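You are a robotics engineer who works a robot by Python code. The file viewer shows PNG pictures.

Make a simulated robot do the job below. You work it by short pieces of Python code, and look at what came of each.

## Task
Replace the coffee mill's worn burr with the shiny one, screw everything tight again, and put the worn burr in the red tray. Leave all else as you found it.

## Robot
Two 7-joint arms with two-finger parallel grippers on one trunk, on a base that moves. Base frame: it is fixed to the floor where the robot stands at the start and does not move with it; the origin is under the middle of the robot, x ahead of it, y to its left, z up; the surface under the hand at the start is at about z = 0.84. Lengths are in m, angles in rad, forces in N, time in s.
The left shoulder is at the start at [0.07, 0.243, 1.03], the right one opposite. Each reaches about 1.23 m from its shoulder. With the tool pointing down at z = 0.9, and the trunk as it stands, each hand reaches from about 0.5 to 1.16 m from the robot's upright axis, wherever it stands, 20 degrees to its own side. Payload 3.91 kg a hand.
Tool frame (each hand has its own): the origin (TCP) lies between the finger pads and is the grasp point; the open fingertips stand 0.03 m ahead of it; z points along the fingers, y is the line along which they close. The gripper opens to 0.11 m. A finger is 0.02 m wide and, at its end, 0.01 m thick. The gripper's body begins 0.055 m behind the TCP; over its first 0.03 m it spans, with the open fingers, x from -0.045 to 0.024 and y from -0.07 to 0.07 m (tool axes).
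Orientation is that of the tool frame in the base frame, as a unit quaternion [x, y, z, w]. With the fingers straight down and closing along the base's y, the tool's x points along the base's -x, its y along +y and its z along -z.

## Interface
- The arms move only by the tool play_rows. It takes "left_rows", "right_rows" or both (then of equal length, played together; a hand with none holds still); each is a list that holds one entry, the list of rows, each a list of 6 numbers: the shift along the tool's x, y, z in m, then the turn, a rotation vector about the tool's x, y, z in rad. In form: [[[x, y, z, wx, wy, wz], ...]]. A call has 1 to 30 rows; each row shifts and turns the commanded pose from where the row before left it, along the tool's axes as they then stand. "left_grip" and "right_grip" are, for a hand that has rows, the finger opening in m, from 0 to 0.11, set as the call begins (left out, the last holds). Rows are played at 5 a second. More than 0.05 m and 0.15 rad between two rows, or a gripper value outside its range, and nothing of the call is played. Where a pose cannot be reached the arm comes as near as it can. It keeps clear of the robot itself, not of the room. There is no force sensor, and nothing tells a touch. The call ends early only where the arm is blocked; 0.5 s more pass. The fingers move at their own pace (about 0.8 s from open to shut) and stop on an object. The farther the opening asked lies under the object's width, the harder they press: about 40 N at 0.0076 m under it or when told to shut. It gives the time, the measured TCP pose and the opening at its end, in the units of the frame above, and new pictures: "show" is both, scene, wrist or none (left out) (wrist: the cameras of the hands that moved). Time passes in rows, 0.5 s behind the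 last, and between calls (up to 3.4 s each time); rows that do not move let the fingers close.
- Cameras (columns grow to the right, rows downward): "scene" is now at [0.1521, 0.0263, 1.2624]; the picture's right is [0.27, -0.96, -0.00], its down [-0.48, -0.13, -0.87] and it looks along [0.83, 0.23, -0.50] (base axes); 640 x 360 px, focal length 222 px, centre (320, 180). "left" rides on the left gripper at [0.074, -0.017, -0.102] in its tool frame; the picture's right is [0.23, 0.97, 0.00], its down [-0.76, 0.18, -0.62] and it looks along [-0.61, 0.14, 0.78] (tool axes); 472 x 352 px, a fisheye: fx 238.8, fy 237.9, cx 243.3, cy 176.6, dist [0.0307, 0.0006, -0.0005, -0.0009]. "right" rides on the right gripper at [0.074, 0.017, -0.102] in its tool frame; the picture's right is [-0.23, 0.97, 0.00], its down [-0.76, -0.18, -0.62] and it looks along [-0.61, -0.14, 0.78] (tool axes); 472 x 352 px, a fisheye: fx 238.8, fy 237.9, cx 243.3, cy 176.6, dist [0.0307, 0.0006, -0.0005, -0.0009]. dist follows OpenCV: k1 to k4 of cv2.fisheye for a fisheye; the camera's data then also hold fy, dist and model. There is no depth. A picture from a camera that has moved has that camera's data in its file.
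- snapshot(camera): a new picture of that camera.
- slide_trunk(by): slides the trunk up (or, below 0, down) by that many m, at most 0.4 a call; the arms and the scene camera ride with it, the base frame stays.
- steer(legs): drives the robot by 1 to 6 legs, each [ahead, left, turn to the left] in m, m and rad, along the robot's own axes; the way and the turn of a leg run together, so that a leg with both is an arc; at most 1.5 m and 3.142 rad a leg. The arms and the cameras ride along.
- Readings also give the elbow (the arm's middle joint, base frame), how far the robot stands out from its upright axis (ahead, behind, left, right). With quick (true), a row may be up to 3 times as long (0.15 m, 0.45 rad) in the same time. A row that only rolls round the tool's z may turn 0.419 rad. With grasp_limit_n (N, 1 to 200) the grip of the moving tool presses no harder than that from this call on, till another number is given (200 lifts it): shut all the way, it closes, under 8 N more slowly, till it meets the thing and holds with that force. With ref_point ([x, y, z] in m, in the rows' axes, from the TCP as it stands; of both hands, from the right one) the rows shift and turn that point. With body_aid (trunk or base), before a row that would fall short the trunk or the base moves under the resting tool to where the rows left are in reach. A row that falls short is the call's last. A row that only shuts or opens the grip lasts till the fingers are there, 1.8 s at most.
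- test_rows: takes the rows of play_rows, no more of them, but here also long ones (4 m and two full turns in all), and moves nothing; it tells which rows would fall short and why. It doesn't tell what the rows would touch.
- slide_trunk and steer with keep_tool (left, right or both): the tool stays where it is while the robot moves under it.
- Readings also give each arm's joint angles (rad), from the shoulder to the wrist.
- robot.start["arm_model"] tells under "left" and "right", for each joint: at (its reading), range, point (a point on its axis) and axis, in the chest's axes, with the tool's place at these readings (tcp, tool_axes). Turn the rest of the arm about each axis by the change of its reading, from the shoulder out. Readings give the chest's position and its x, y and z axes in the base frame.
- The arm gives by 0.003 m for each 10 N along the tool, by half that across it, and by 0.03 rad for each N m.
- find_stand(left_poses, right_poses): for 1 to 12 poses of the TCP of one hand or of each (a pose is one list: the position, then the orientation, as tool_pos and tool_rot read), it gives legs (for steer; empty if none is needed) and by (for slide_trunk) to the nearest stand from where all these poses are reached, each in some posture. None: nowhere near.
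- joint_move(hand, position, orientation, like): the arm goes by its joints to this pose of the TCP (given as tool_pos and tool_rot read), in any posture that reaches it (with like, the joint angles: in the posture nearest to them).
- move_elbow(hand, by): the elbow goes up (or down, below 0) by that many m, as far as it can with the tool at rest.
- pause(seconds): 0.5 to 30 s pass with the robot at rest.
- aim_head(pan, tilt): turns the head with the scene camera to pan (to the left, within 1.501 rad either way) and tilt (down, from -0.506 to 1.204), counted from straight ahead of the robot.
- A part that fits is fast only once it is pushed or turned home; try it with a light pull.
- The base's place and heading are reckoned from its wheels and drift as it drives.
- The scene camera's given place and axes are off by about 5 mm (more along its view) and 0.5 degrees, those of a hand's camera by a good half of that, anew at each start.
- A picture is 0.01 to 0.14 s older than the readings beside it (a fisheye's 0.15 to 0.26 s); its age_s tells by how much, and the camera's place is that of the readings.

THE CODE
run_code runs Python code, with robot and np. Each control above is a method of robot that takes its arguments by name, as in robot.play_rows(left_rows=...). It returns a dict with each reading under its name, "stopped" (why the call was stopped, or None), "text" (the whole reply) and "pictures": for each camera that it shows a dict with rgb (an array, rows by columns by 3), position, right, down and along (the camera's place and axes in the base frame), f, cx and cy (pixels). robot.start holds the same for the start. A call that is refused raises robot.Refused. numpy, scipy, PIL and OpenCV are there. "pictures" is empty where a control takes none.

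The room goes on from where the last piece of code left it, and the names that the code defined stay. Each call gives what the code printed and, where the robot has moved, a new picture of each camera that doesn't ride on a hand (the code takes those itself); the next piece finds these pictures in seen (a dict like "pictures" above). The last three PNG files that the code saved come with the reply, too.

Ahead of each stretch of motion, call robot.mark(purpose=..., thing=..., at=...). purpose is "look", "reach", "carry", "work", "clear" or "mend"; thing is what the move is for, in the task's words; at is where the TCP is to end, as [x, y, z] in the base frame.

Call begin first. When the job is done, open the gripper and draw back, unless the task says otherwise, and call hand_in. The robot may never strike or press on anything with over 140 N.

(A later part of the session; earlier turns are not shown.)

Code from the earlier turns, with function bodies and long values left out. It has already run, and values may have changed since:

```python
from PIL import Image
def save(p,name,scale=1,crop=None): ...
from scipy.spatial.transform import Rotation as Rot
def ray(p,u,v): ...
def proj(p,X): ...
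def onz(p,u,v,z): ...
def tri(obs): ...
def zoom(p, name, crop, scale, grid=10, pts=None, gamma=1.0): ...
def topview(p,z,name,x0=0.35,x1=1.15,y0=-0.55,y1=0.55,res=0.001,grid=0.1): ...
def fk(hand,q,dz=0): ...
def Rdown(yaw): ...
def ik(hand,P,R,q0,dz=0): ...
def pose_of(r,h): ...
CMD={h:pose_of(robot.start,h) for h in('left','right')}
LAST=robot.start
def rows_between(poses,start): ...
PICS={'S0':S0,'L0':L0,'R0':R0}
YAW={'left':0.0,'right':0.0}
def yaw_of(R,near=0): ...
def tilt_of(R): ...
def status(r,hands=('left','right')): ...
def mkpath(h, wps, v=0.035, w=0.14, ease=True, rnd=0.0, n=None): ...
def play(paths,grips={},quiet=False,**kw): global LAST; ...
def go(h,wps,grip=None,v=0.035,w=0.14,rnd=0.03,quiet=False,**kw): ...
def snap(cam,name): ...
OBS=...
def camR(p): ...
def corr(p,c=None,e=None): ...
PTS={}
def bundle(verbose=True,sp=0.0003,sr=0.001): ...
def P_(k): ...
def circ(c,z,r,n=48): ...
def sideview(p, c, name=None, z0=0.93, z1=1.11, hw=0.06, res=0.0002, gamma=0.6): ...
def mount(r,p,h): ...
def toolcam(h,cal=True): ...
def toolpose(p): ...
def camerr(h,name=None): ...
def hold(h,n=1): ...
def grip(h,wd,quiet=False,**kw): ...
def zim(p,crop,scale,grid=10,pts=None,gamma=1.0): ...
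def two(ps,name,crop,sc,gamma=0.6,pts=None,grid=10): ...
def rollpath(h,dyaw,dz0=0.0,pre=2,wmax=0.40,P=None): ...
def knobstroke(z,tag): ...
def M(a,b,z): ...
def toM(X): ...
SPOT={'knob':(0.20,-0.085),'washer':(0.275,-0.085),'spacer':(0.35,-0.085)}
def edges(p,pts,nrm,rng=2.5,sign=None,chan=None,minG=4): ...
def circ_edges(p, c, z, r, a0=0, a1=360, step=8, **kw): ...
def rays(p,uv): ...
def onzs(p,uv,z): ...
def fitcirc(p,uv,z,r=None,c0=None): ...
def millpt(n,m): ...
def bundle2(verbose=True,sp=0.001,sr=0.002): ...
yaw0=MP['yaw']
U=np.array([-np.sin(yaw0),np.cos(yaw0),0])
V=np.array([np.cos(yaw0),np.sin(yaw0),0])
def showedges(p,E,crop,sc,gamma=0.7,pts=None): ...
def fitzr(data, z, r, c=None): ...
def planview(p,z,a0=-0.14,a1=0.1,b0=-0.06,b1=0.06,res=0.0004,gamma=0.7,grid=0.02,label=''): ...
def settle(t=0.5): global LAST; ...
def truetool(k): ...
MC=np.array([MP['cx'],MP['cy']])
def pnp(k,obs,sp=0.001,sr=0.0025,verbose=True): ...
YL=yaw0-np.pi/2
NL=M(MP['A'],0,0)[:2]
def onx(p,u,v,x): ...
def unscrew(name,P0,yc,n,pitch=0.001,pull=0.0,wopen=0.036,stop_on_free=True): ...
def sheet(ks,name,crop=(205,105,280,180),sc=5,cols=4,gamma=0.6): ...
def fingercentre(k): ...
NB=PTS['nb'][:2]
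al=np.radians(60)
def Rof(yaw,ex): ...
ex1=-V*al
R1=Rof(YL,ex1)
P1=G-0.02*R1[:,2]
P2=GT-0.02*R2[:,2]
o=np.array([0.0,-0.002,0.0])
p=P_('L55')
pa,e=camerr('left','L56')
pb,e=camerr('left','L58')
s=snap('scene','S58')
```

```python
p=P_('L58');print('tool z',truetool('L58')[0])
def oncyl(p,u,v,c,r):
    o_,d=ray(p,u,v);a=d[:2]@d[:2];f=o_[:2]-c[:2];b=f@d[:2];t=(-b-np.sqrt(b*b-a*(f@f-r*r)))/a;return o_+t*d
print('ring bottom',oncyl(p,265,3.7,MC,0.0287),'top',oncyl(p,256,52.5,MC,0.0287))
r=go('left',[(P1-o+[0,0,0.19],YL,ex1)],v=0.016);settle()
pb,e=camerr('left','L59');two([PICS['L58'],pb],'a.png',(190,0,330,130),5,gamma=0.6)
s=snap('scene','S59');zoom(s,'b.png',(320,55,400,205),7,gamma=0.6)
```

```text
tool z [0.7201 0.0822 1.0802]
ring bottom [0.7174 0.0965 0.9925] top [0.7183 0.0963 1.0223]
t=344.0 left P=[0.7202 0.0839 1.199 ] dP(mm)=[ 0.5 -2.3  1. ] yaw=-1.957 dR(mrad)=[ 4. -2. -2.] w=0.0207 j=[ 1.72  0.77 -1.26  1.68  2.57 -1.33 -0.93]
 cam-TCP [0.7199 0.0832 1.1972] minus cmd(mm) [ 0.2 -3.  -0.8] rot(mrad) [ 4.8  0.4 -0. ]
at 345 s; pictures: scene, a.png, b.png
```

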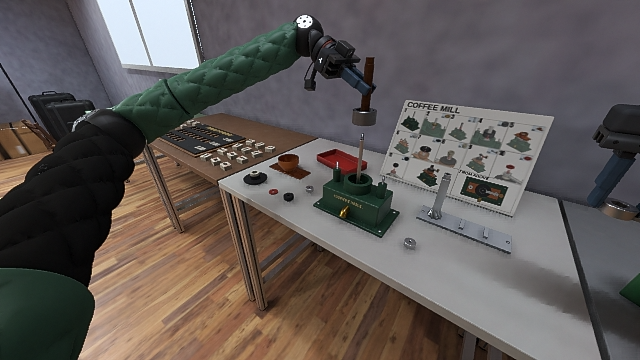

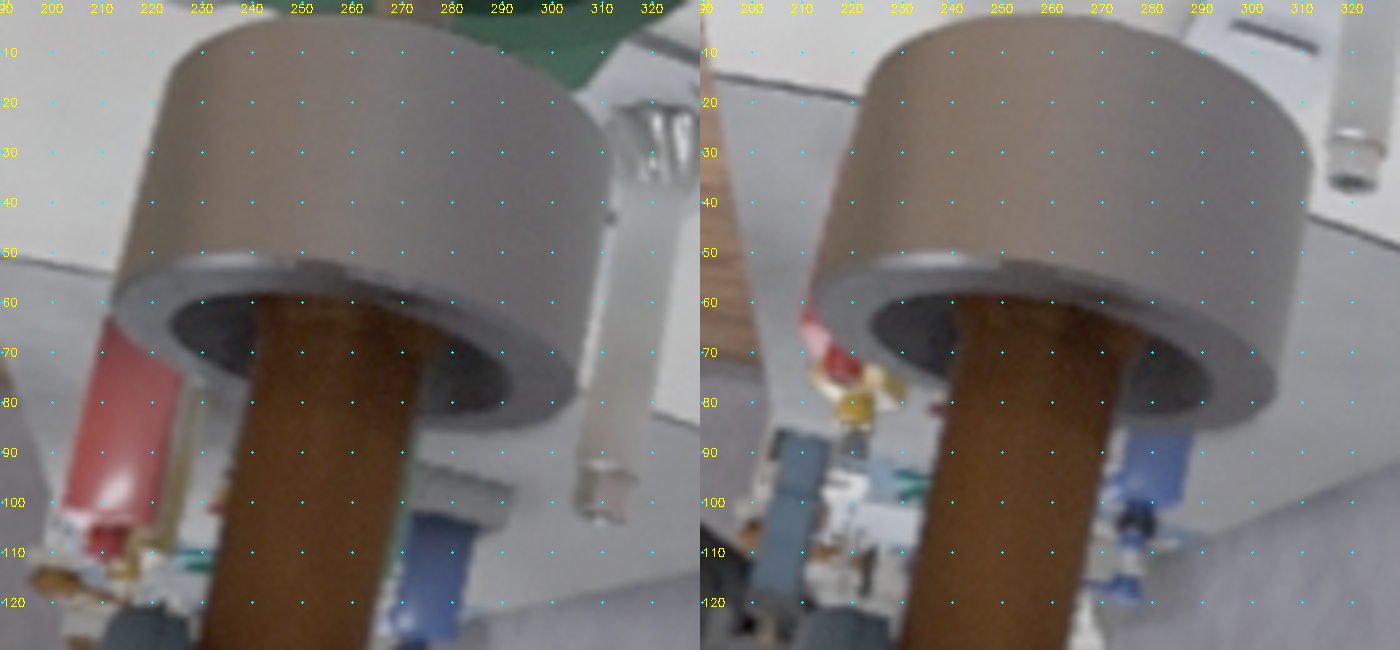

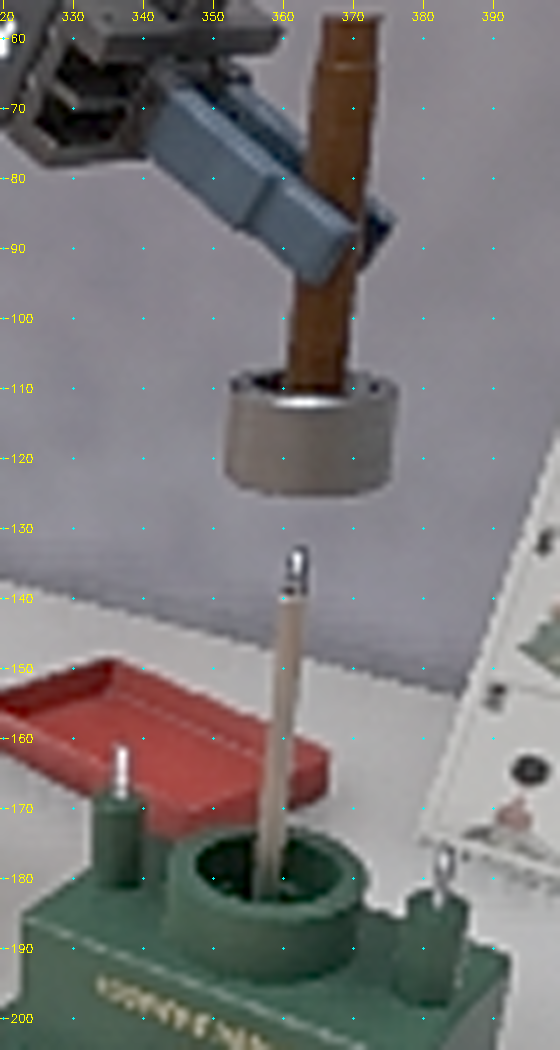

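```python
def Rsl(yaw,al): return Rdown(yaw)@Rot.from_euler('y',-al).as_matrix()
def slstate(h,zt=0.02):
    P,R=CMD[h];y=YAW[h];al=-Rot.from_matrix(Rdown(y).T@R).as_rotvec()[1];return np.r_[P+zt*R[:,2],y,al]
def spath(h,wps,v=0.035,w=0.125,rnd=0.03,zt=0.02):
    K=np.array([slstate(h,zt)]+[np.r_[np.asarray(g,float),y,a] for g,y,a in wps]);D=[K[0]]
    for i in range(1,len(K)-1):
        la=np.linalg.norm(K[i,:3]-K[i-1,:3]);lb=np.linalg.norm(K[i+1,:3]-K[i,:3])
        a=K[i]+(K[i-1]-K[i])*min(0.5,rnd/max(la,1e-9));b=K[i]+(K[i+1]-K[i])*min(0.5,rnd/max(lb,1e-9))
        for t in np.linspace(0,1,9):D.append((1-t)**2*a+2*t*(1-t)*K[i]+t*t*b)
    D.append(K[-1]);K=np.array(D);d=np.diff(K,axis=0)
    c=np.maximum(np.linalg.norm(d[:,:3],axis=1)/v,np.linalg.norm(d[:,3:],axis=1)/w)+1e-9;s=np.r_[0,np.cumsum(c)];tot=s[-1]
    n=max(1,int(np.ceil(tot+(1.5 if tot>1 else 0)-1e-6)));wt=np.ones(n)
    if n>=4:wt[0]=wt[-1]=0.45;wt[1]=wt[-2]=0.85
    Q=np.stack([np.interp(np.cumsum(wt)/wt.sum()*tot,s,K[:,j]) for j in range(5)],1)
    return [(q[:3]-zt*Rsl(q[3],q[4])[:,2],Rsl(q[3],q[4]),q[3]) for q in Q]
def sgo(h,wps,grip=None,v=0.035,w=0.125,rnd=0.03,quiet=False,zt=0.02,**kw):
    return play({h:spath(h,wps,v,w,rnd,zt)},{h:grip},quiet,**kw)
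print(slstate('left'),np.allclose(Rsl(YL,al),R1))
a47=np.radians(47);NBm=toM(PTS['nb'])
chk=[(M(0.15,0.06,1.18),-1.1,al),(M(0.185,0.10,1.05),yaw0,al),(M(0.185,0.10,0.918),yaw0,al),(M(0.185,0.10,0.862),yaw0,a47),(M(0.185,0.10,1.12),yaw0,a47),(M(NBm[0],NBm[1],1.12),yaw0,a47),(M(NBm[0],NBm[1],0.868),yaw0,a47)]
tp_=[(g-0.02*Rsl(y,a)[:,2],Rsl(y,a)) for g,y,a in chk]
t=robot.test_rows(left_rows=[rows_between(tp_,CMD['left'])]);print(t['text'])
q=np.array(LAST['left_joint angles'])
for P,R in tp_:
    q,e=ik('left',P,R,q);pts=fk('left',q)[2];print(np.round(q,2),round(e,4),'elbow',np.round(toM(pts[3]),2),'wrist',np.round(toM(pts[5]),3))
```

```text
[ 0.7132  0.0701  1.188  -1.9547  1.0472] True
every row is in reach
[ 1.82  0.97 -1.42  1.74  2.1  -0.89 -0.35] 0.0 elbow [ 0.44 -0.52  1.12] wrist [ 0.269 -0.077  1.285]
[ 1.6   0.95 -1.37  1.94  1.   -0.94  0.78] 0.0 elbow [ 0.44 -0.5   1.05] wrist [ 0.185 -0.082  1.155]
[ 1.43  0.97 -1.41  1.97  0.78 -0.83  0.88] 0.0 elbow [ 0.44 -0.51  0.99] wrist [ 0.185 -0.082  1.023]
[ 1.45  0.93 -1.47  1.9   0.98 -0.95  0.76] 0.0 elbow [ 0.43 -0.49  0.99] wrist [ 0.185 -0.054  1.005]
[ 1.72  0.87 -1.32  1.8   1.3  -1.21  0.61] 0.0 elbow [ 0.42 -0.46  1.1 ] wrist [ 0.185 -0.054  1.263]
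[ 1.81  0.34 -1.38  1.88  1.12 -1.44  1.19] 0.0 elbow [ 0.24 -0.25  1.16] wrist [-0.201 -0.043  1.263]
[ 1.55  0.36 -1.58  1.99  0.75 -1.32  1.35] 0.0 elbow [ 0.26 -0.24  1.02] wrist [-0.201 -0.043  1.011]
at 345 s; pictures: scene
```

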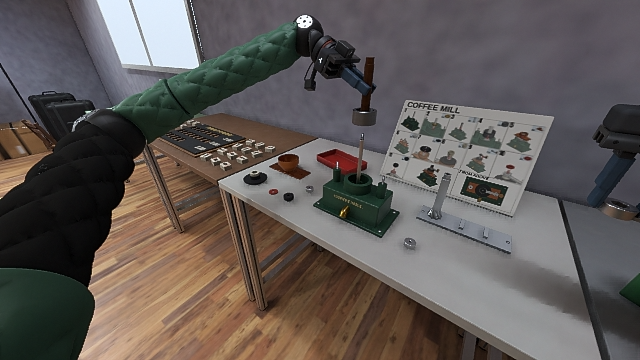

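```python
o=np.array([0.0003,-0.0022,-0.001]);a_,b_=SPOT['old']
r=sgo('left',[(M(0.17,0.085,1.17)-o,-0.9,al),(M(a_,b_,1.02)-o,yaw0,al),(M(a_,b_,0.930)-o,yaw0,al)],v=0.028,w=0.11,rnd=0.08)
settle();pa,e=camerr('left','L60')
r=sgo('left',[(M(a_,b_,0.9170)-o,yaw0,al)],v=0.004);settle()
pb,e=camerr('left','L61');two([pa,pb],'a.png',(170,0,350,150),4,gamma=0.6)
s=snap('scene','S61');zoom(s,'b.png',(255,110,365,215),9,gamma=0.6)
```

```text
t=349.1 left P=[0.8589 0.2091 0.9413] dP(mm)=[ 0.  -1.8  0.3] yaw=-0.389 dR(mrad)=[ 1.  4. -6.] w=0.0207 j=[ 1.75  0.98 -1.77  1.99  0.78 -0.72  1.04]
 cam-TCP [0.859  0.2093 0.9395] minus cmd(mm) [ 0.1 -1.5 -1.5] rot(mrad) [-1.2  1.7 -7.2]
t=351.1 left P=[0.8603 0.209  0.9289] dP(mm)=[ 1.4 -1.9  0.9] yaw=-0.393 dR(mrad)=[ 1.  1. -8.] w=0.0207 j=[ 1.74  0.98 -1.78  1.99  0.76 -0.71  1.06]
 cam-TCP [0.8609 0.2085 0.9278] minus cmd(mm) [ 2.1 -2.3 -0.2] rot(mrad) [ 0.8  1.4 -8.6]
at 352 s; pictures: scene, a.png, b.png
```

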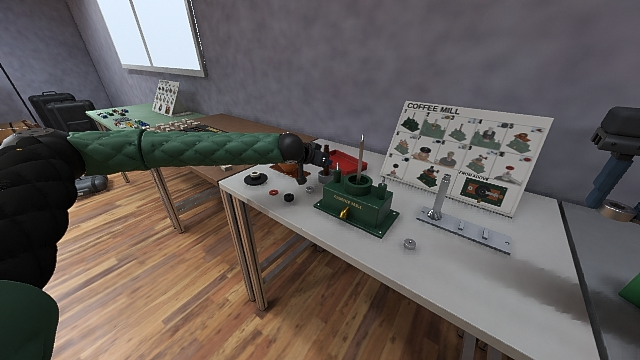

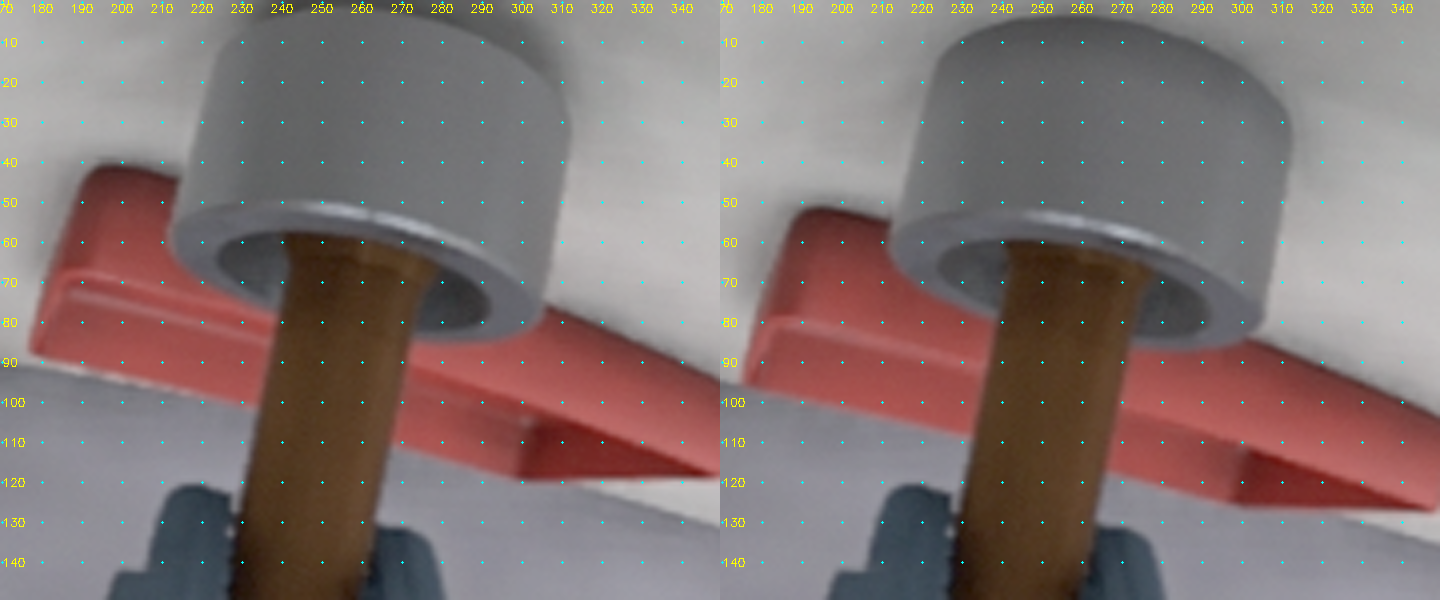

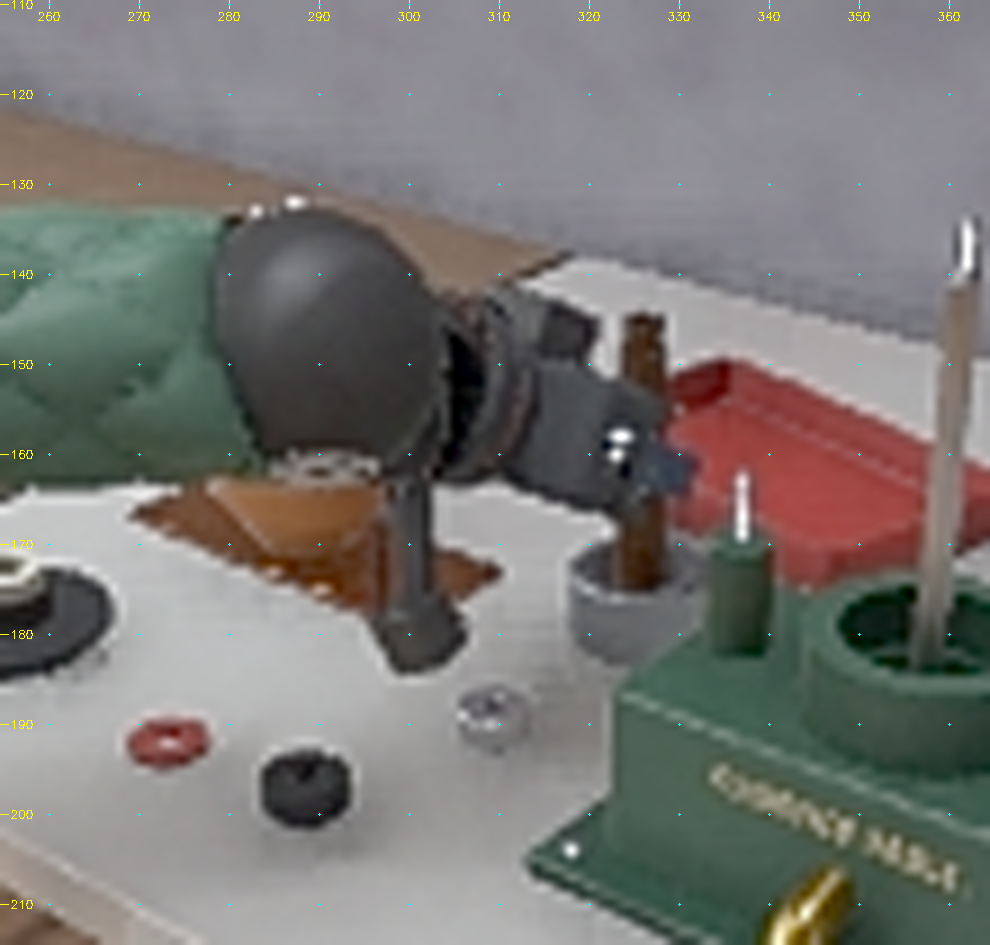

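```python
OLD0=slstate('left').copy()
robot.mark(purpose='reach',thing='outer ring',at=(M(a_,b_,0.860)-0.02*Rsl(yaw0,a47)[:,2]).tolist())
r=grip('left',0.078);settle();pa=snap('left','L62')
o=np.array([0.0008,-0.0022,0.0])
r=sgo('left',[(M(a_,b_,0.8605)-o,yaw0,a47)],v=0.012,w=0.06);settle()
pb,e=camerr('left','L63');two([pa,pb],'a.png',(150,0,350,210),3.6,gamma=0.6,grid=20)
s=snap('scene','S63');zoom(s,'b.png',(270,125,355,210),11,gamma=0.6)
```

```text
t=352.3 left P=[0.8601 0.2089 0.9285] dP(mm)=[ 1.2 -2.   0.5] yaw=-0.390 dR(mrad)=[5. 1. 1.] w=0.0775 j=[ 1.73  0.98 -1.78  1.99  0.74 -0.72  1.07]
t=354.6 left P=[0.861  0.207  0.8762] dP(mm)=[ 0.1 -2.9  2.1] yaw=-0.387 dR(mrad)=[-2. -5. -3.] w=0.0775 j=[ 1.77  0.92 -1.86  1.93  1.   -0.78  0.91]
 cam-TCP [0.8601 0.2093 0.8724] minus cmd(mm) [-0.8 -0.6 -1.7] rot(mrad) [-1.3 -2.5 -2.8]
at 355 s; pictures: scene, a.png, b.png
```

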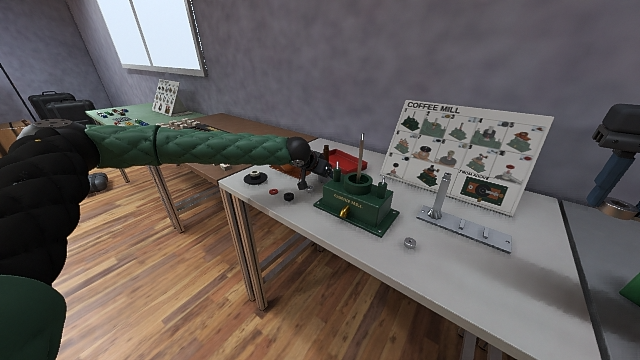

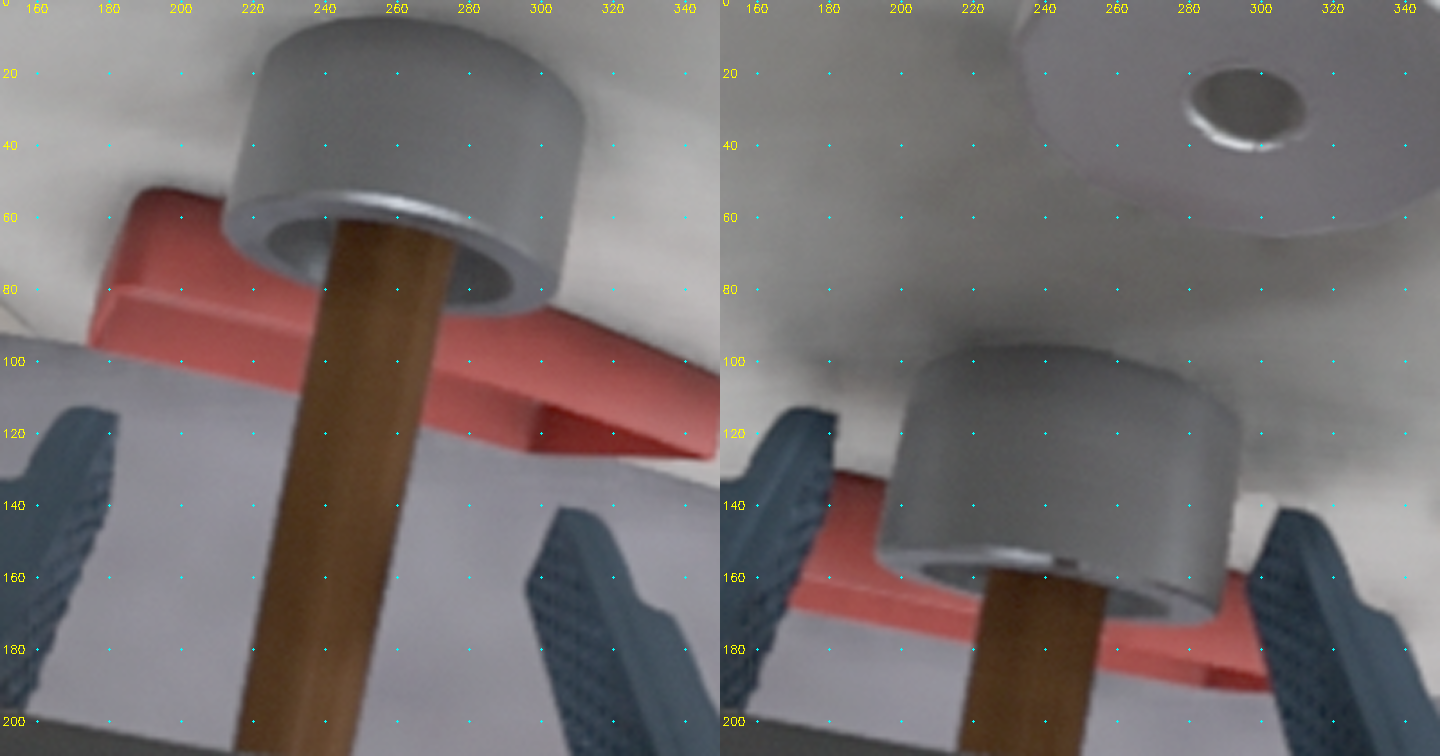

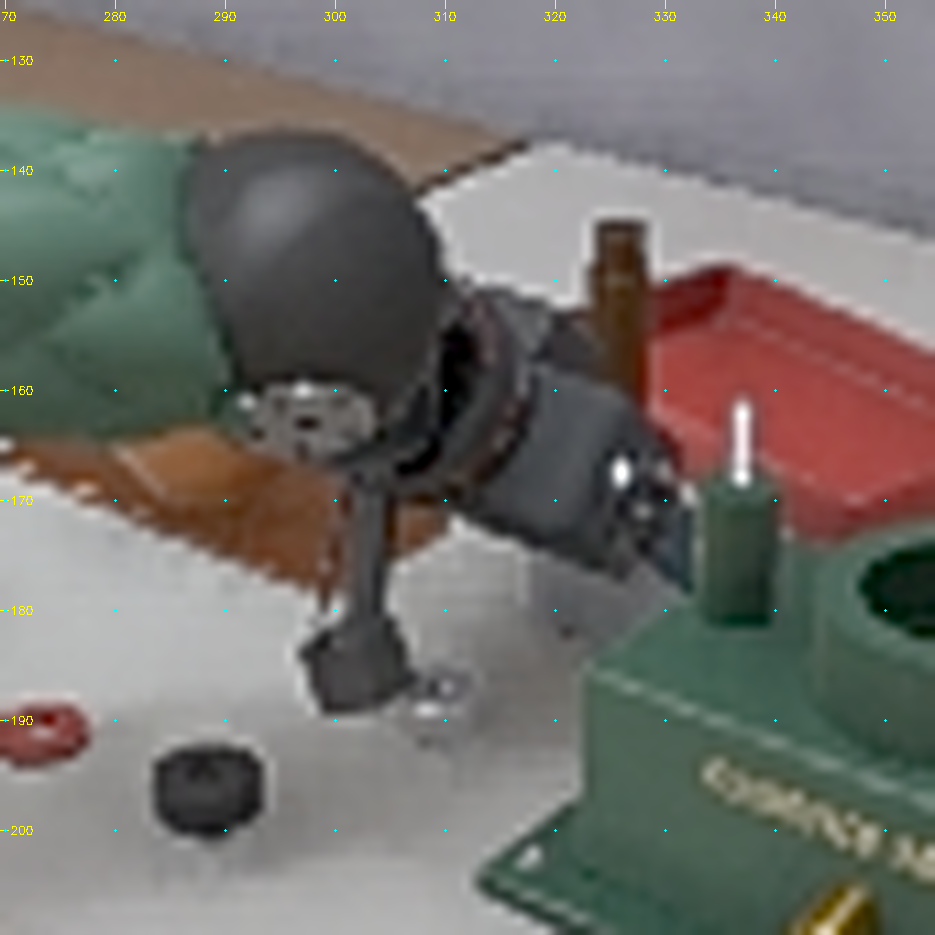

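```python
def axis_from_sil(p,uvl,uvr,r):
    # vertical cylinder of radius r from two silhouette pixels
    A=[];b=[]
    ds=[ray(p,*uv)[1][:2] for uv in(uvl,uvr)];ds=[d/np.linalg.norm(d) for d in ds];m=ds[0]+ds[1];m/=np.linalg.norm(m)
    h=np.arccos(ds[0]@ds[1])/2;return np.array(p['position'])[:2]+m*r/np.sin(h)
p=P_('L63');P,R=truetool('L63');Gt=P+R@[0.0001,-0.0007,0.02]
ax=axis_from_sil(p,(197.3,130),(292.3,145),0.0287);print('ring',toM(np.r_[ax,0]),'grip point',toM(Gt))
ax2=axis_from_sil(p,(220,185),(254,190),0.0102);print('shaft',toM(np.r_[ax2,0]))
r=grip('left',0.0);settle();status(LAST,['left']);pa=snap('left','L64')
robot.mark(purpose='carry',thing='outer ring: put it over the shiny burr',at=(M(NBm[0],NBm[1],0.867)-0.02*Rsl(yaw0,a47)[:,2]).tolist())
g=slstate('left')
r=sgo('left',[(g[:3]+[0,0,0.04],yaw0,a47)],v=0.01);settle()
pb,e=camerr('left','L65');two([pa,pb],'a.png',(150,0,350,210),3.6,gamma=0.6,grid=20)
```

```text
ring [0.1857 0.0967 0.    ] grip point [0.1852 0.0979 0.8587]
shaft [0.1865 0.0986 0.    ]
t=356.6 left P=[0.8627 0.2083 0.8751] dP(mm)=[ 1.8 -1.6  1. ] yaw=-0.387 dR(mrad)=[ 1.  0. -2.] w=0.0575 j=[ 1.78  0.92 -1.88  1.93  1.   -0.78  0.92]
t=357.1 left P=[0.8627 0.2083 0.8752] dP(mm)=[ 1.8 -1.6  1.1] yaw=-0.387 dR(mrad)=[ 1.  0. -2.] w=0.0575 j=[ 1.78  0.92 -1.88  1.93  1.   -0.78  0.92]
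t=358.8 left P=[0.8612 0.2089 0.9143] dP(mm)=[ 0.3 -1.   0.2] yaw=-0.389 dR(mrad)=[ 2.  2. -4.] w=0.0575 j=[ 1.84  0.92 -1.87  1.93  1.09 -0.8   0.87]
 cam-TCP [0.8621 0.2091 0.9133] minus cmd(mm) [ 1.3 -0.8 -0.8] rot(mrad) [ 0.2  1.  -2.5]
at 359 s; pictures: scene, a.png
```

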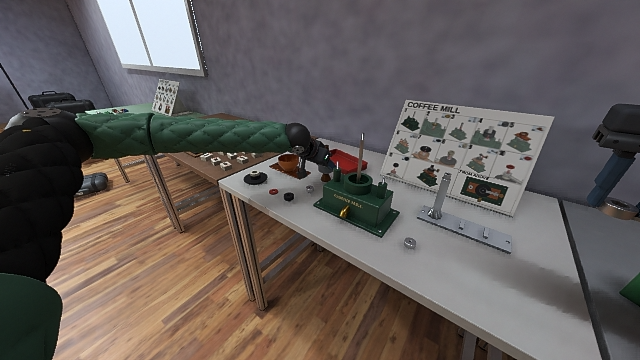

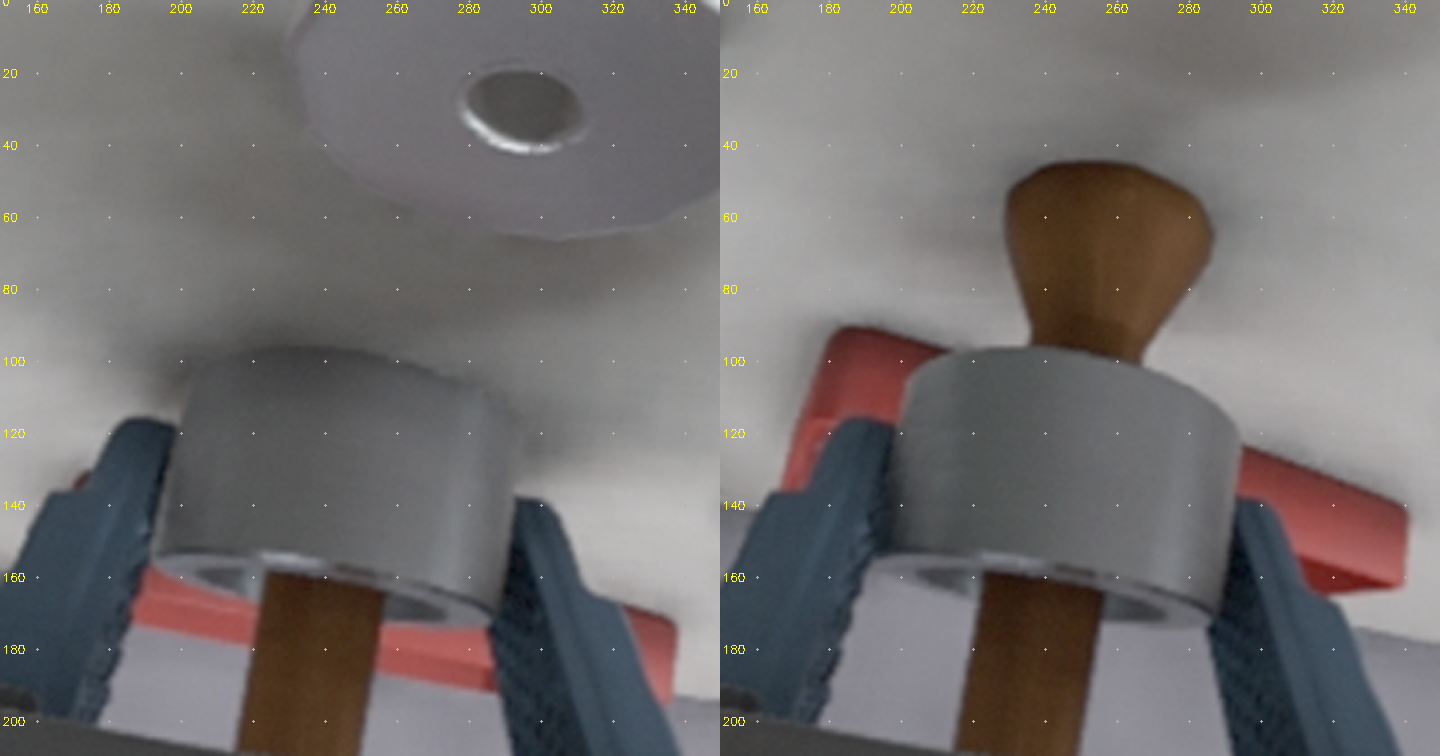

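```python
o=np.array([0.0005,-0.0018,0.0])
r=sgo('left',[(np.r_[g[:2],1.0],yaw0,a47)],v=0.02,quiet=True)
r=sgo('left',[(np.r_[g[:2],1.13],yaw0,a47),(M(NBm[0],NBm[1],1.13)-o,yaw0,a47),(M(NBm[0],NBm[1],1.018)-o,yaw0,a47)],v=0.033,rnd=0.06);settle()
p,e=camerr('left','L66');zoom(p,'a.png',(150,0,350,210),5,gamma=0.8)
s=snap('scene','S66');zoom(s,'b.png',(330,90,480,235),7,gamma=0.7)
```

```text
t=365.4 left P=[ 0.7282 -0.1544  1.0303] dP(mm)=[ 1.8 -1.8 -1.3] yaw=-0.388 dR(mrad)=[ 3.  0. -1.] w=0.0575 j=[ 2.02  0.35 -1.78  1.97  1.11 -1.14  1.44]
 cam-TCP [ 0.7268 -0.1542  1.03  ] minus cmd(mm) [ 0.4 -1.6 -1.7] rot(mrad) [-0.   1.6 -2.8]
at 366 s; pictures: scene, a.png, b.png
```

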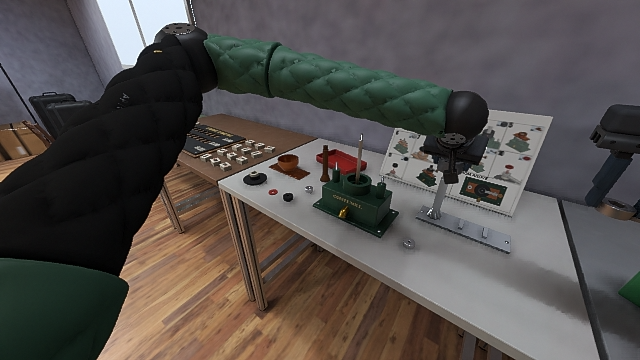

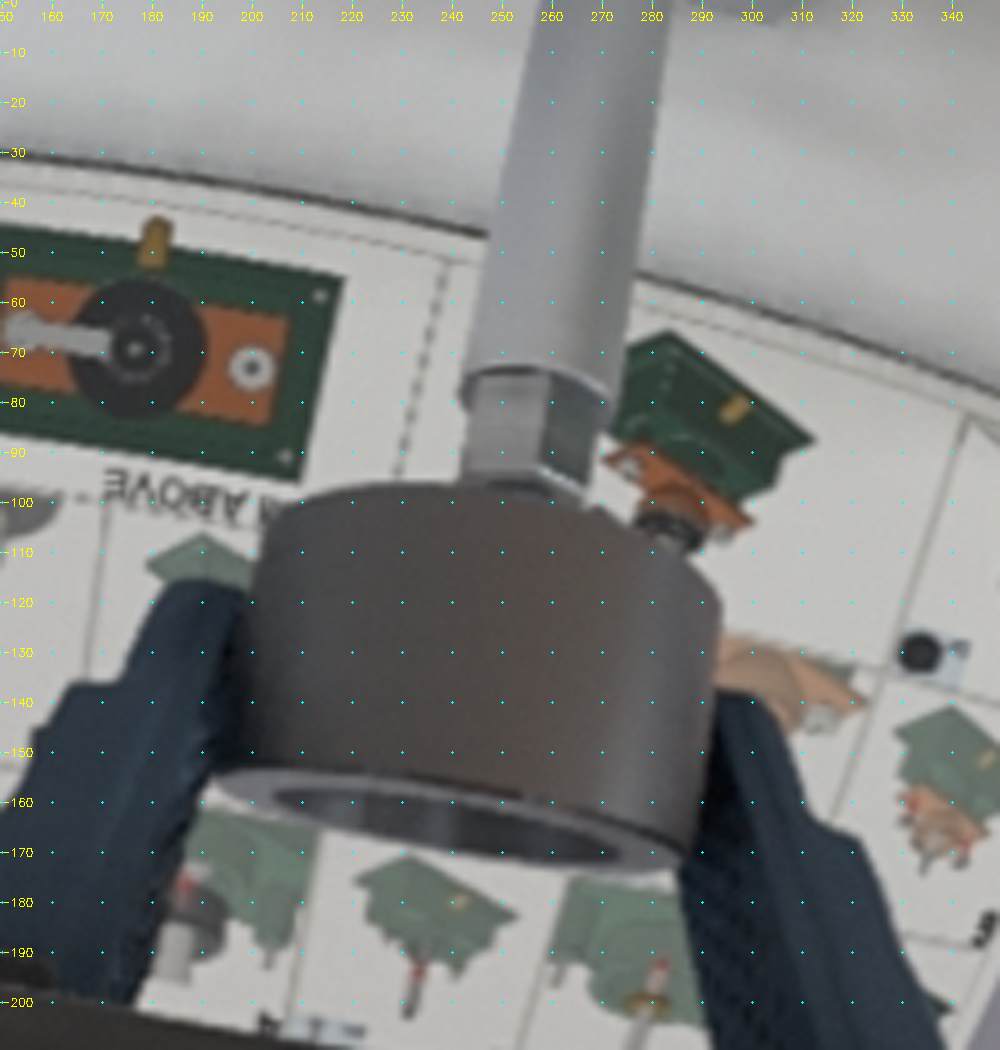

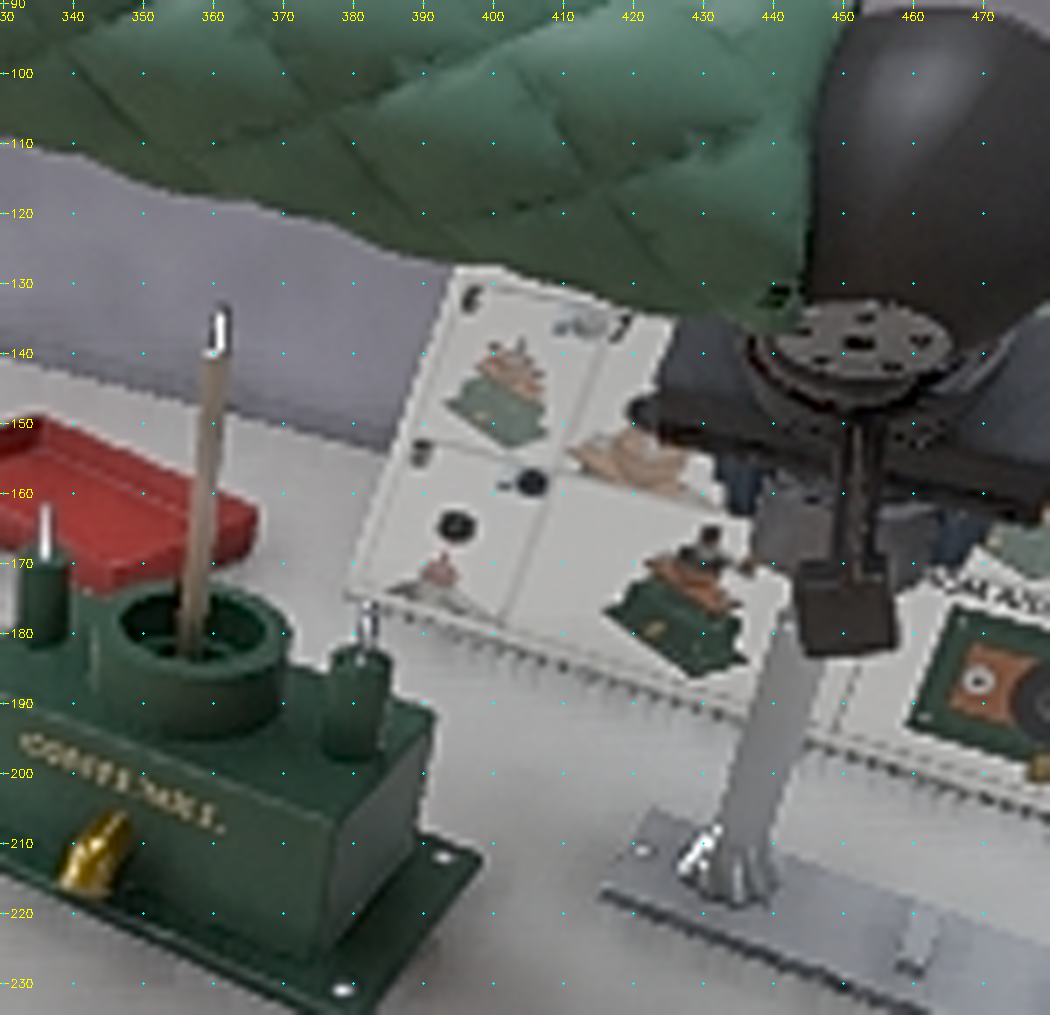

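```python
p=P_('L66')
axr=axis_from_sil(p,(198.3,128),(293.5,130),0.0287);print('ring',toM(np.r_[axr,0]))
axb=axis_from_sil(p,(245,60),(274.3,65),0.0102);print('shaft',toM(np.r_[axb,0]),NBm)
OBS['nb']['L51']=(97.7,128.8);OBS['nb']['R29']=(416.5,178.3)
Image.fromarray(np.hstack([sideview(P_(k),NB,None,0.95,0.995,0.018,0.00008,gamma=1.0) for k in('L66','L58','L59')])).save('a.png')
for k in('L66','L58','L59'):
    d=toM(P_(k)['position'])-NBm;print(k,'camera bearing from burr (deg from +a toward +b)',np.degrees(np.arctan2(d[1],d[0])),np.linalg.norm(d))
Image.fromarray(np.hstack([planview(P_(k),0.9813,NBm[0]-0.018,NBm[0]+0.018,NBm[1]-0.018,NBm[1]+0.018,res=0.00008,grid=0.01,label=k,gamma=1.2) for k in('R0','R29','L51')])).save('b.png')
```

```text
ring [-0.2011  0.1112  0.    ]
shaft [-0.1998  0.1134  0.    ] [-0.2012  0.1106  0.9813]
L66 camera bearing from burr (deg from +a toward +b) -96.70457764304525 0.15582579410158667
L58 camera bearing from burr (deg from +a toward +b) -20.226279746276504 0.37595774689265765
L59 camera bearing from burr (deg from +a toward +b) -20.293611043925004 0.41991854808425644
at 366 s; pictures: a.png, b.png
```

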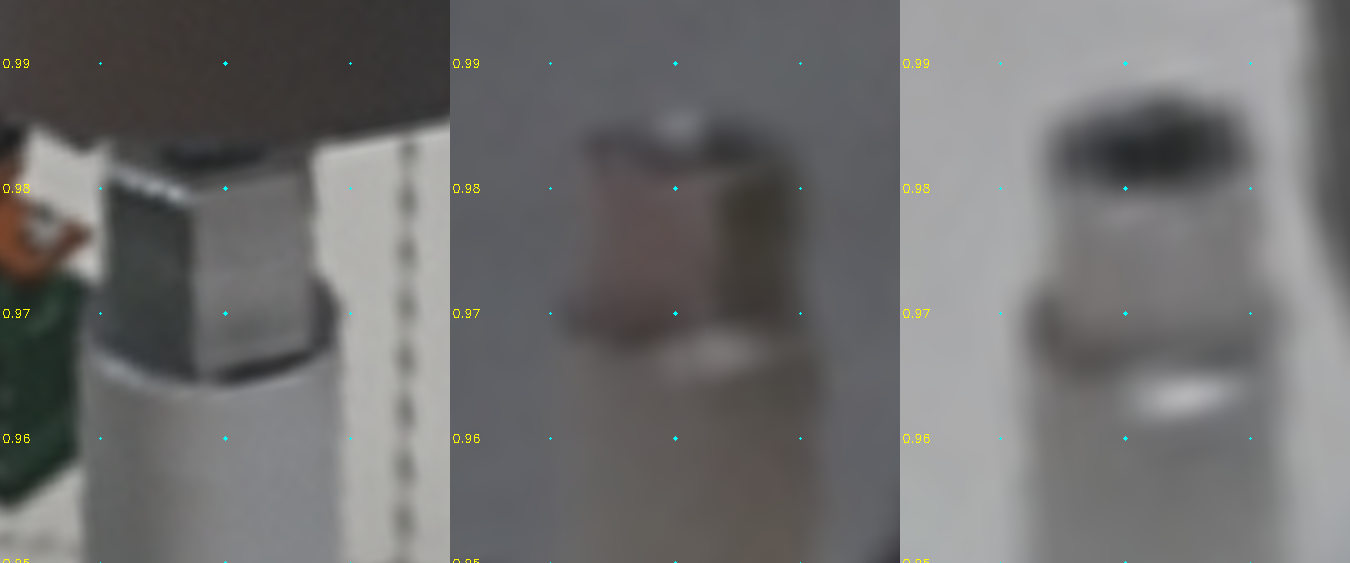

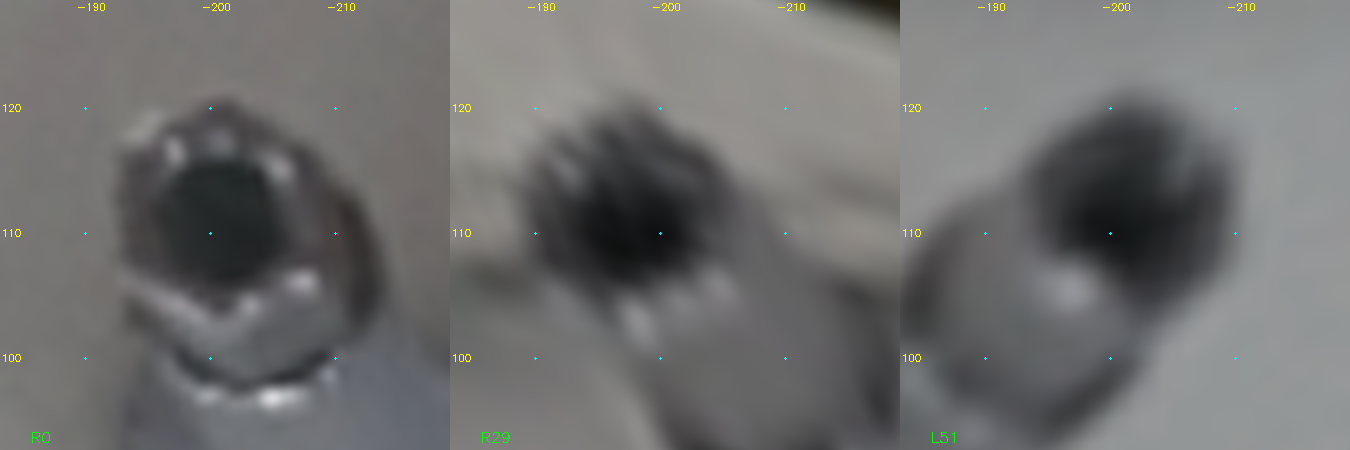

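```python
g=slstate('left');gx=g[:3]+0.0012*U+0.0005*V
r=sgo('left',[(np.r_[gx[:2],0.895],yaw0,a47)],v=0.016);settle()
pa,e=camerr('left','L67');p=P_('L67')
zoom(pa,'a.png',(150,0,350,210),5,gamma=0.8)
s=snap('scene','S67');zoom(s,'b.png',(330,110,490,260),6,gamma=0.7)
print(LAST['left_elbow'],toM(LAST['left_elbow']))
```

```text
t=368.3 left P=[ 0.7288 -0.1536  0.9085] dP(mm)=[ 1.5 -1.9 -0.1] yaw=-0.388 dR(mrad)=[ 3.  0. -1.] w=0.0575 j=[ 1.9   0.32 -1.88  2.01  0.9  -1.11  1.57]
 cam-TCP [ 0.7273 -0.1542  0.9075] minus cmd(mm) [ 0.  -2.5 -1.1] rot(mrad) [ 1.3  2.7 -3. ]
[0.5733, 0.3786, 1.1852] [ 0.2355 -0.246   1.1852]
at 369 s; pictures: scene, a.png, b.png
```

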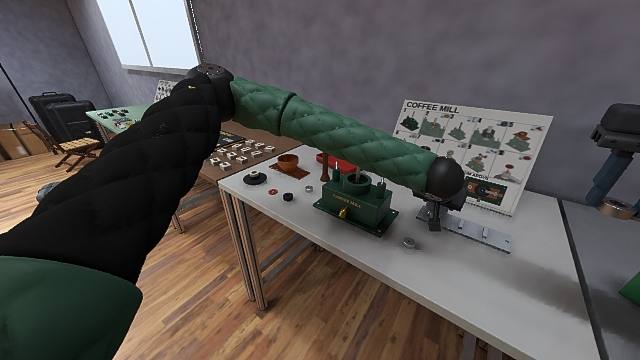

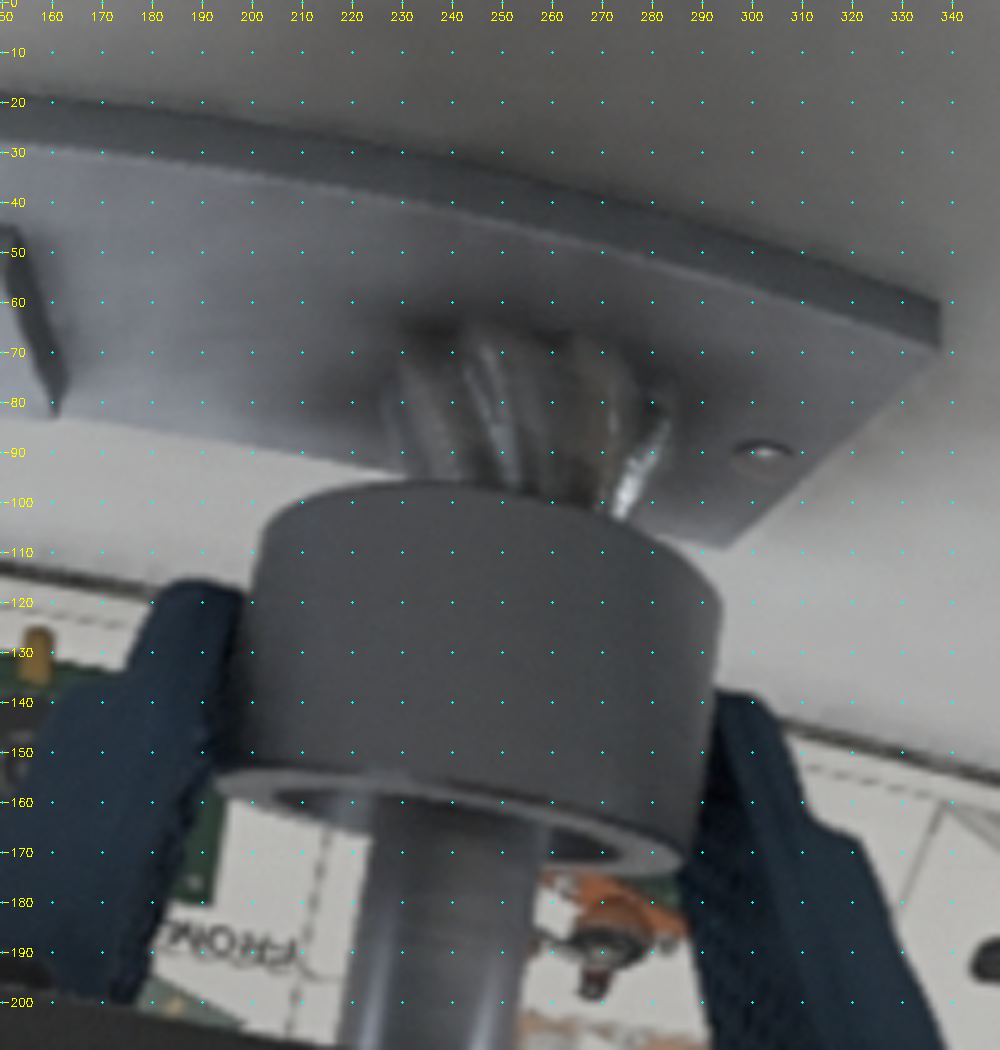

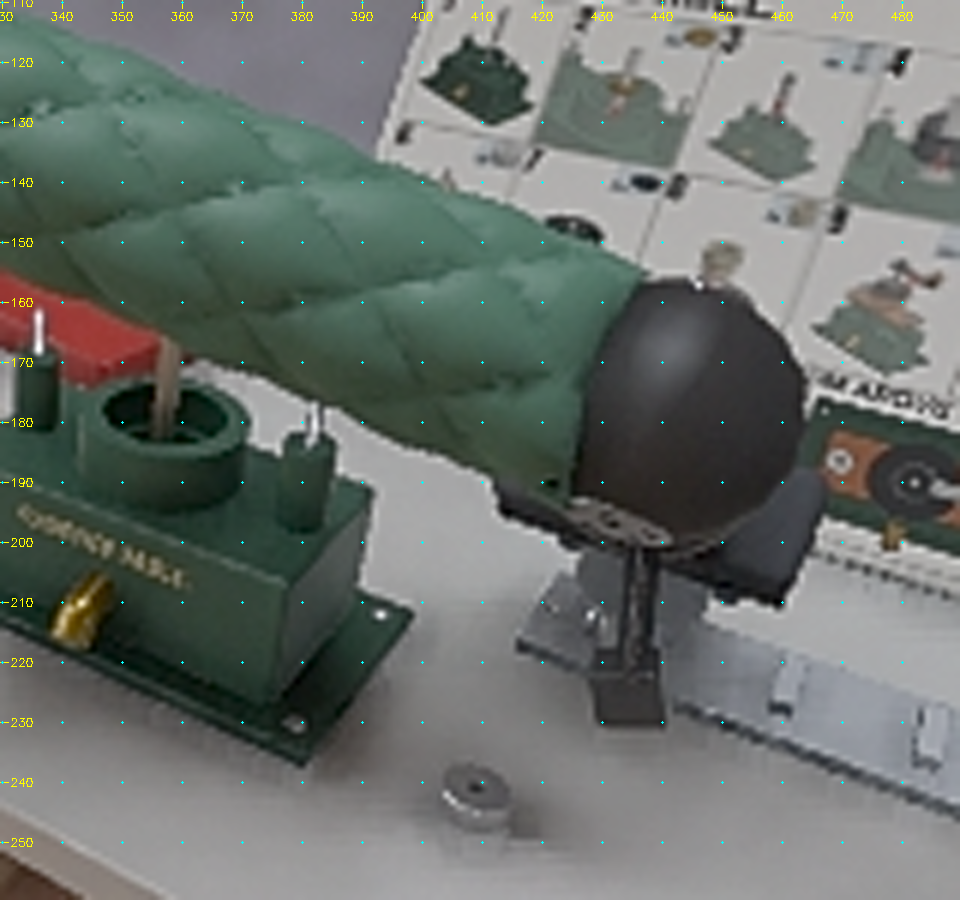

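```python
p=P_('L67')
e0=onz(p,251,35.7,0.84);o_,d=ray(p,250,45.3);t=((e0-o_)@V)/(d@V);zp=(o_+t*d)[2];print('plate top',zp,toM(e0))
print('ring',toM(np.r_[axis_from_sil(p,(198.3,128),(293.5,130),0.0287),0]),'shaft',toM(np.r_[axis_from_sil(p,(221,185),(255,190),0.0102),0]))
zp=float(np.clip(zp,0.843,0.846))
r=sgo('left',[(np.r_[gx[:2],zp+0.0210],yaw0,a47)],v=0.007);settle()
pa,e=camerr('left','L68')
r=grip('left',0.076);settle();pb=snap('left','L69')
two([pa,pb],'a.png',(160,60,330,210),4.4,gamma=0.7,grid=20)
```

```text
plate top 0.846588615718728 [-0.2114  0.0761  0.84  ]
ring [-0.2009  0.1116  0.    ] shaft [-0.1997  0.1116  0.    ]
t=370.1 left P=[ 0.7282 -0.1542  0.883 ] dP(mm)=[ 0.9 -2.5  2.4] yaw=-0.388 dR(mrad)=[ 3. -2. -1.] w=0.0575 j=[ 1.86  0.32 -1.9   2.01  0.84 -1.11  1.59]
 cam-TCP [ 0.7281 -0.1533  0.8814] minus cmd(mm) [ 0.8 -1.7  0.8] rot(mrad) [ 0.4 -1.9 -2.5]
t=371.4 left P=[ 0.7288 -0.153   0.8799] dP(mm)=[ 1.5 -1.3 -0.7] yaw=-0.387 dR(mrad)=[ 1. -1. -2.] w=0.0764 j=[ 1.86  0.32 -1.9   2.01  0.84 -1.11  1.59]
at 372 s; pictures: scene, a.png
```

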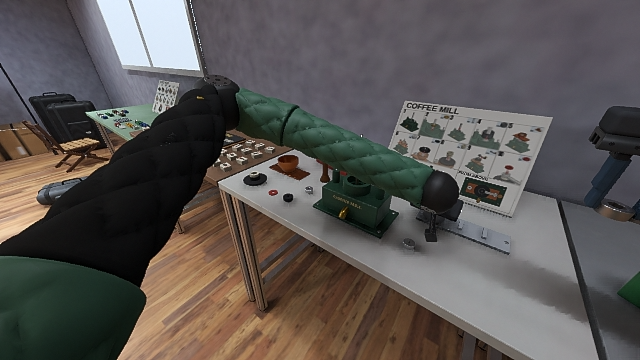

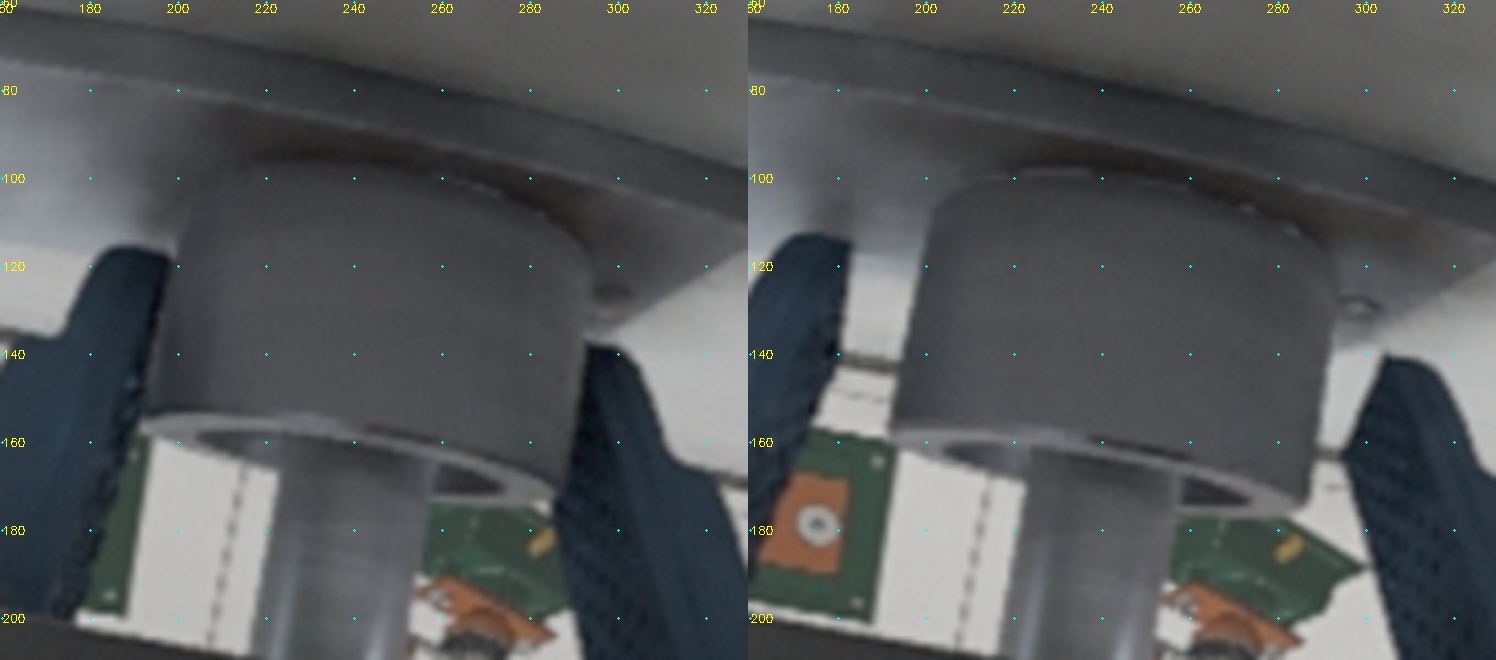

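```python
robot.mark(purpose='reach',thing='shiny burr (by its shaft)',at=M(NBm[0],NBm[1],0.958).tolist())
gx2=gx+0.001*U
r=sgo('left',[(np.r_[gx[:2],0.915],yaw0,a47*0.85),(np.r_[gx2[:2],0.938],yaw0,0.0)],v=0.02,w=0.1,rnd=0.01);settle()
p,e=camerr('left','L70');zoom(p,'a.png',(170,40,320,215),6,gamma=0.8)
save(p,'b.png',2)
```

```text
t=374.6 left P=[ 0.7425 -0.1592  0.9585] dP(mm)=[ 1.3 -3.   0.5] yaw=-0.389 dR(mrad)=[-2.  2. -5.] w=0.0764 j=[ 1.9   0.21 -1.75  1.59  1.88 -1.46  0.95]
 cam-TCP [ 0.7393 -0.1575  0.9577] minus cmd(mm) [-2.  -1.3 -0.3] rot(mrad) [ 0.5  1.2 -3. ]
at 375 s; pictures: scene, a.png, b.png
```

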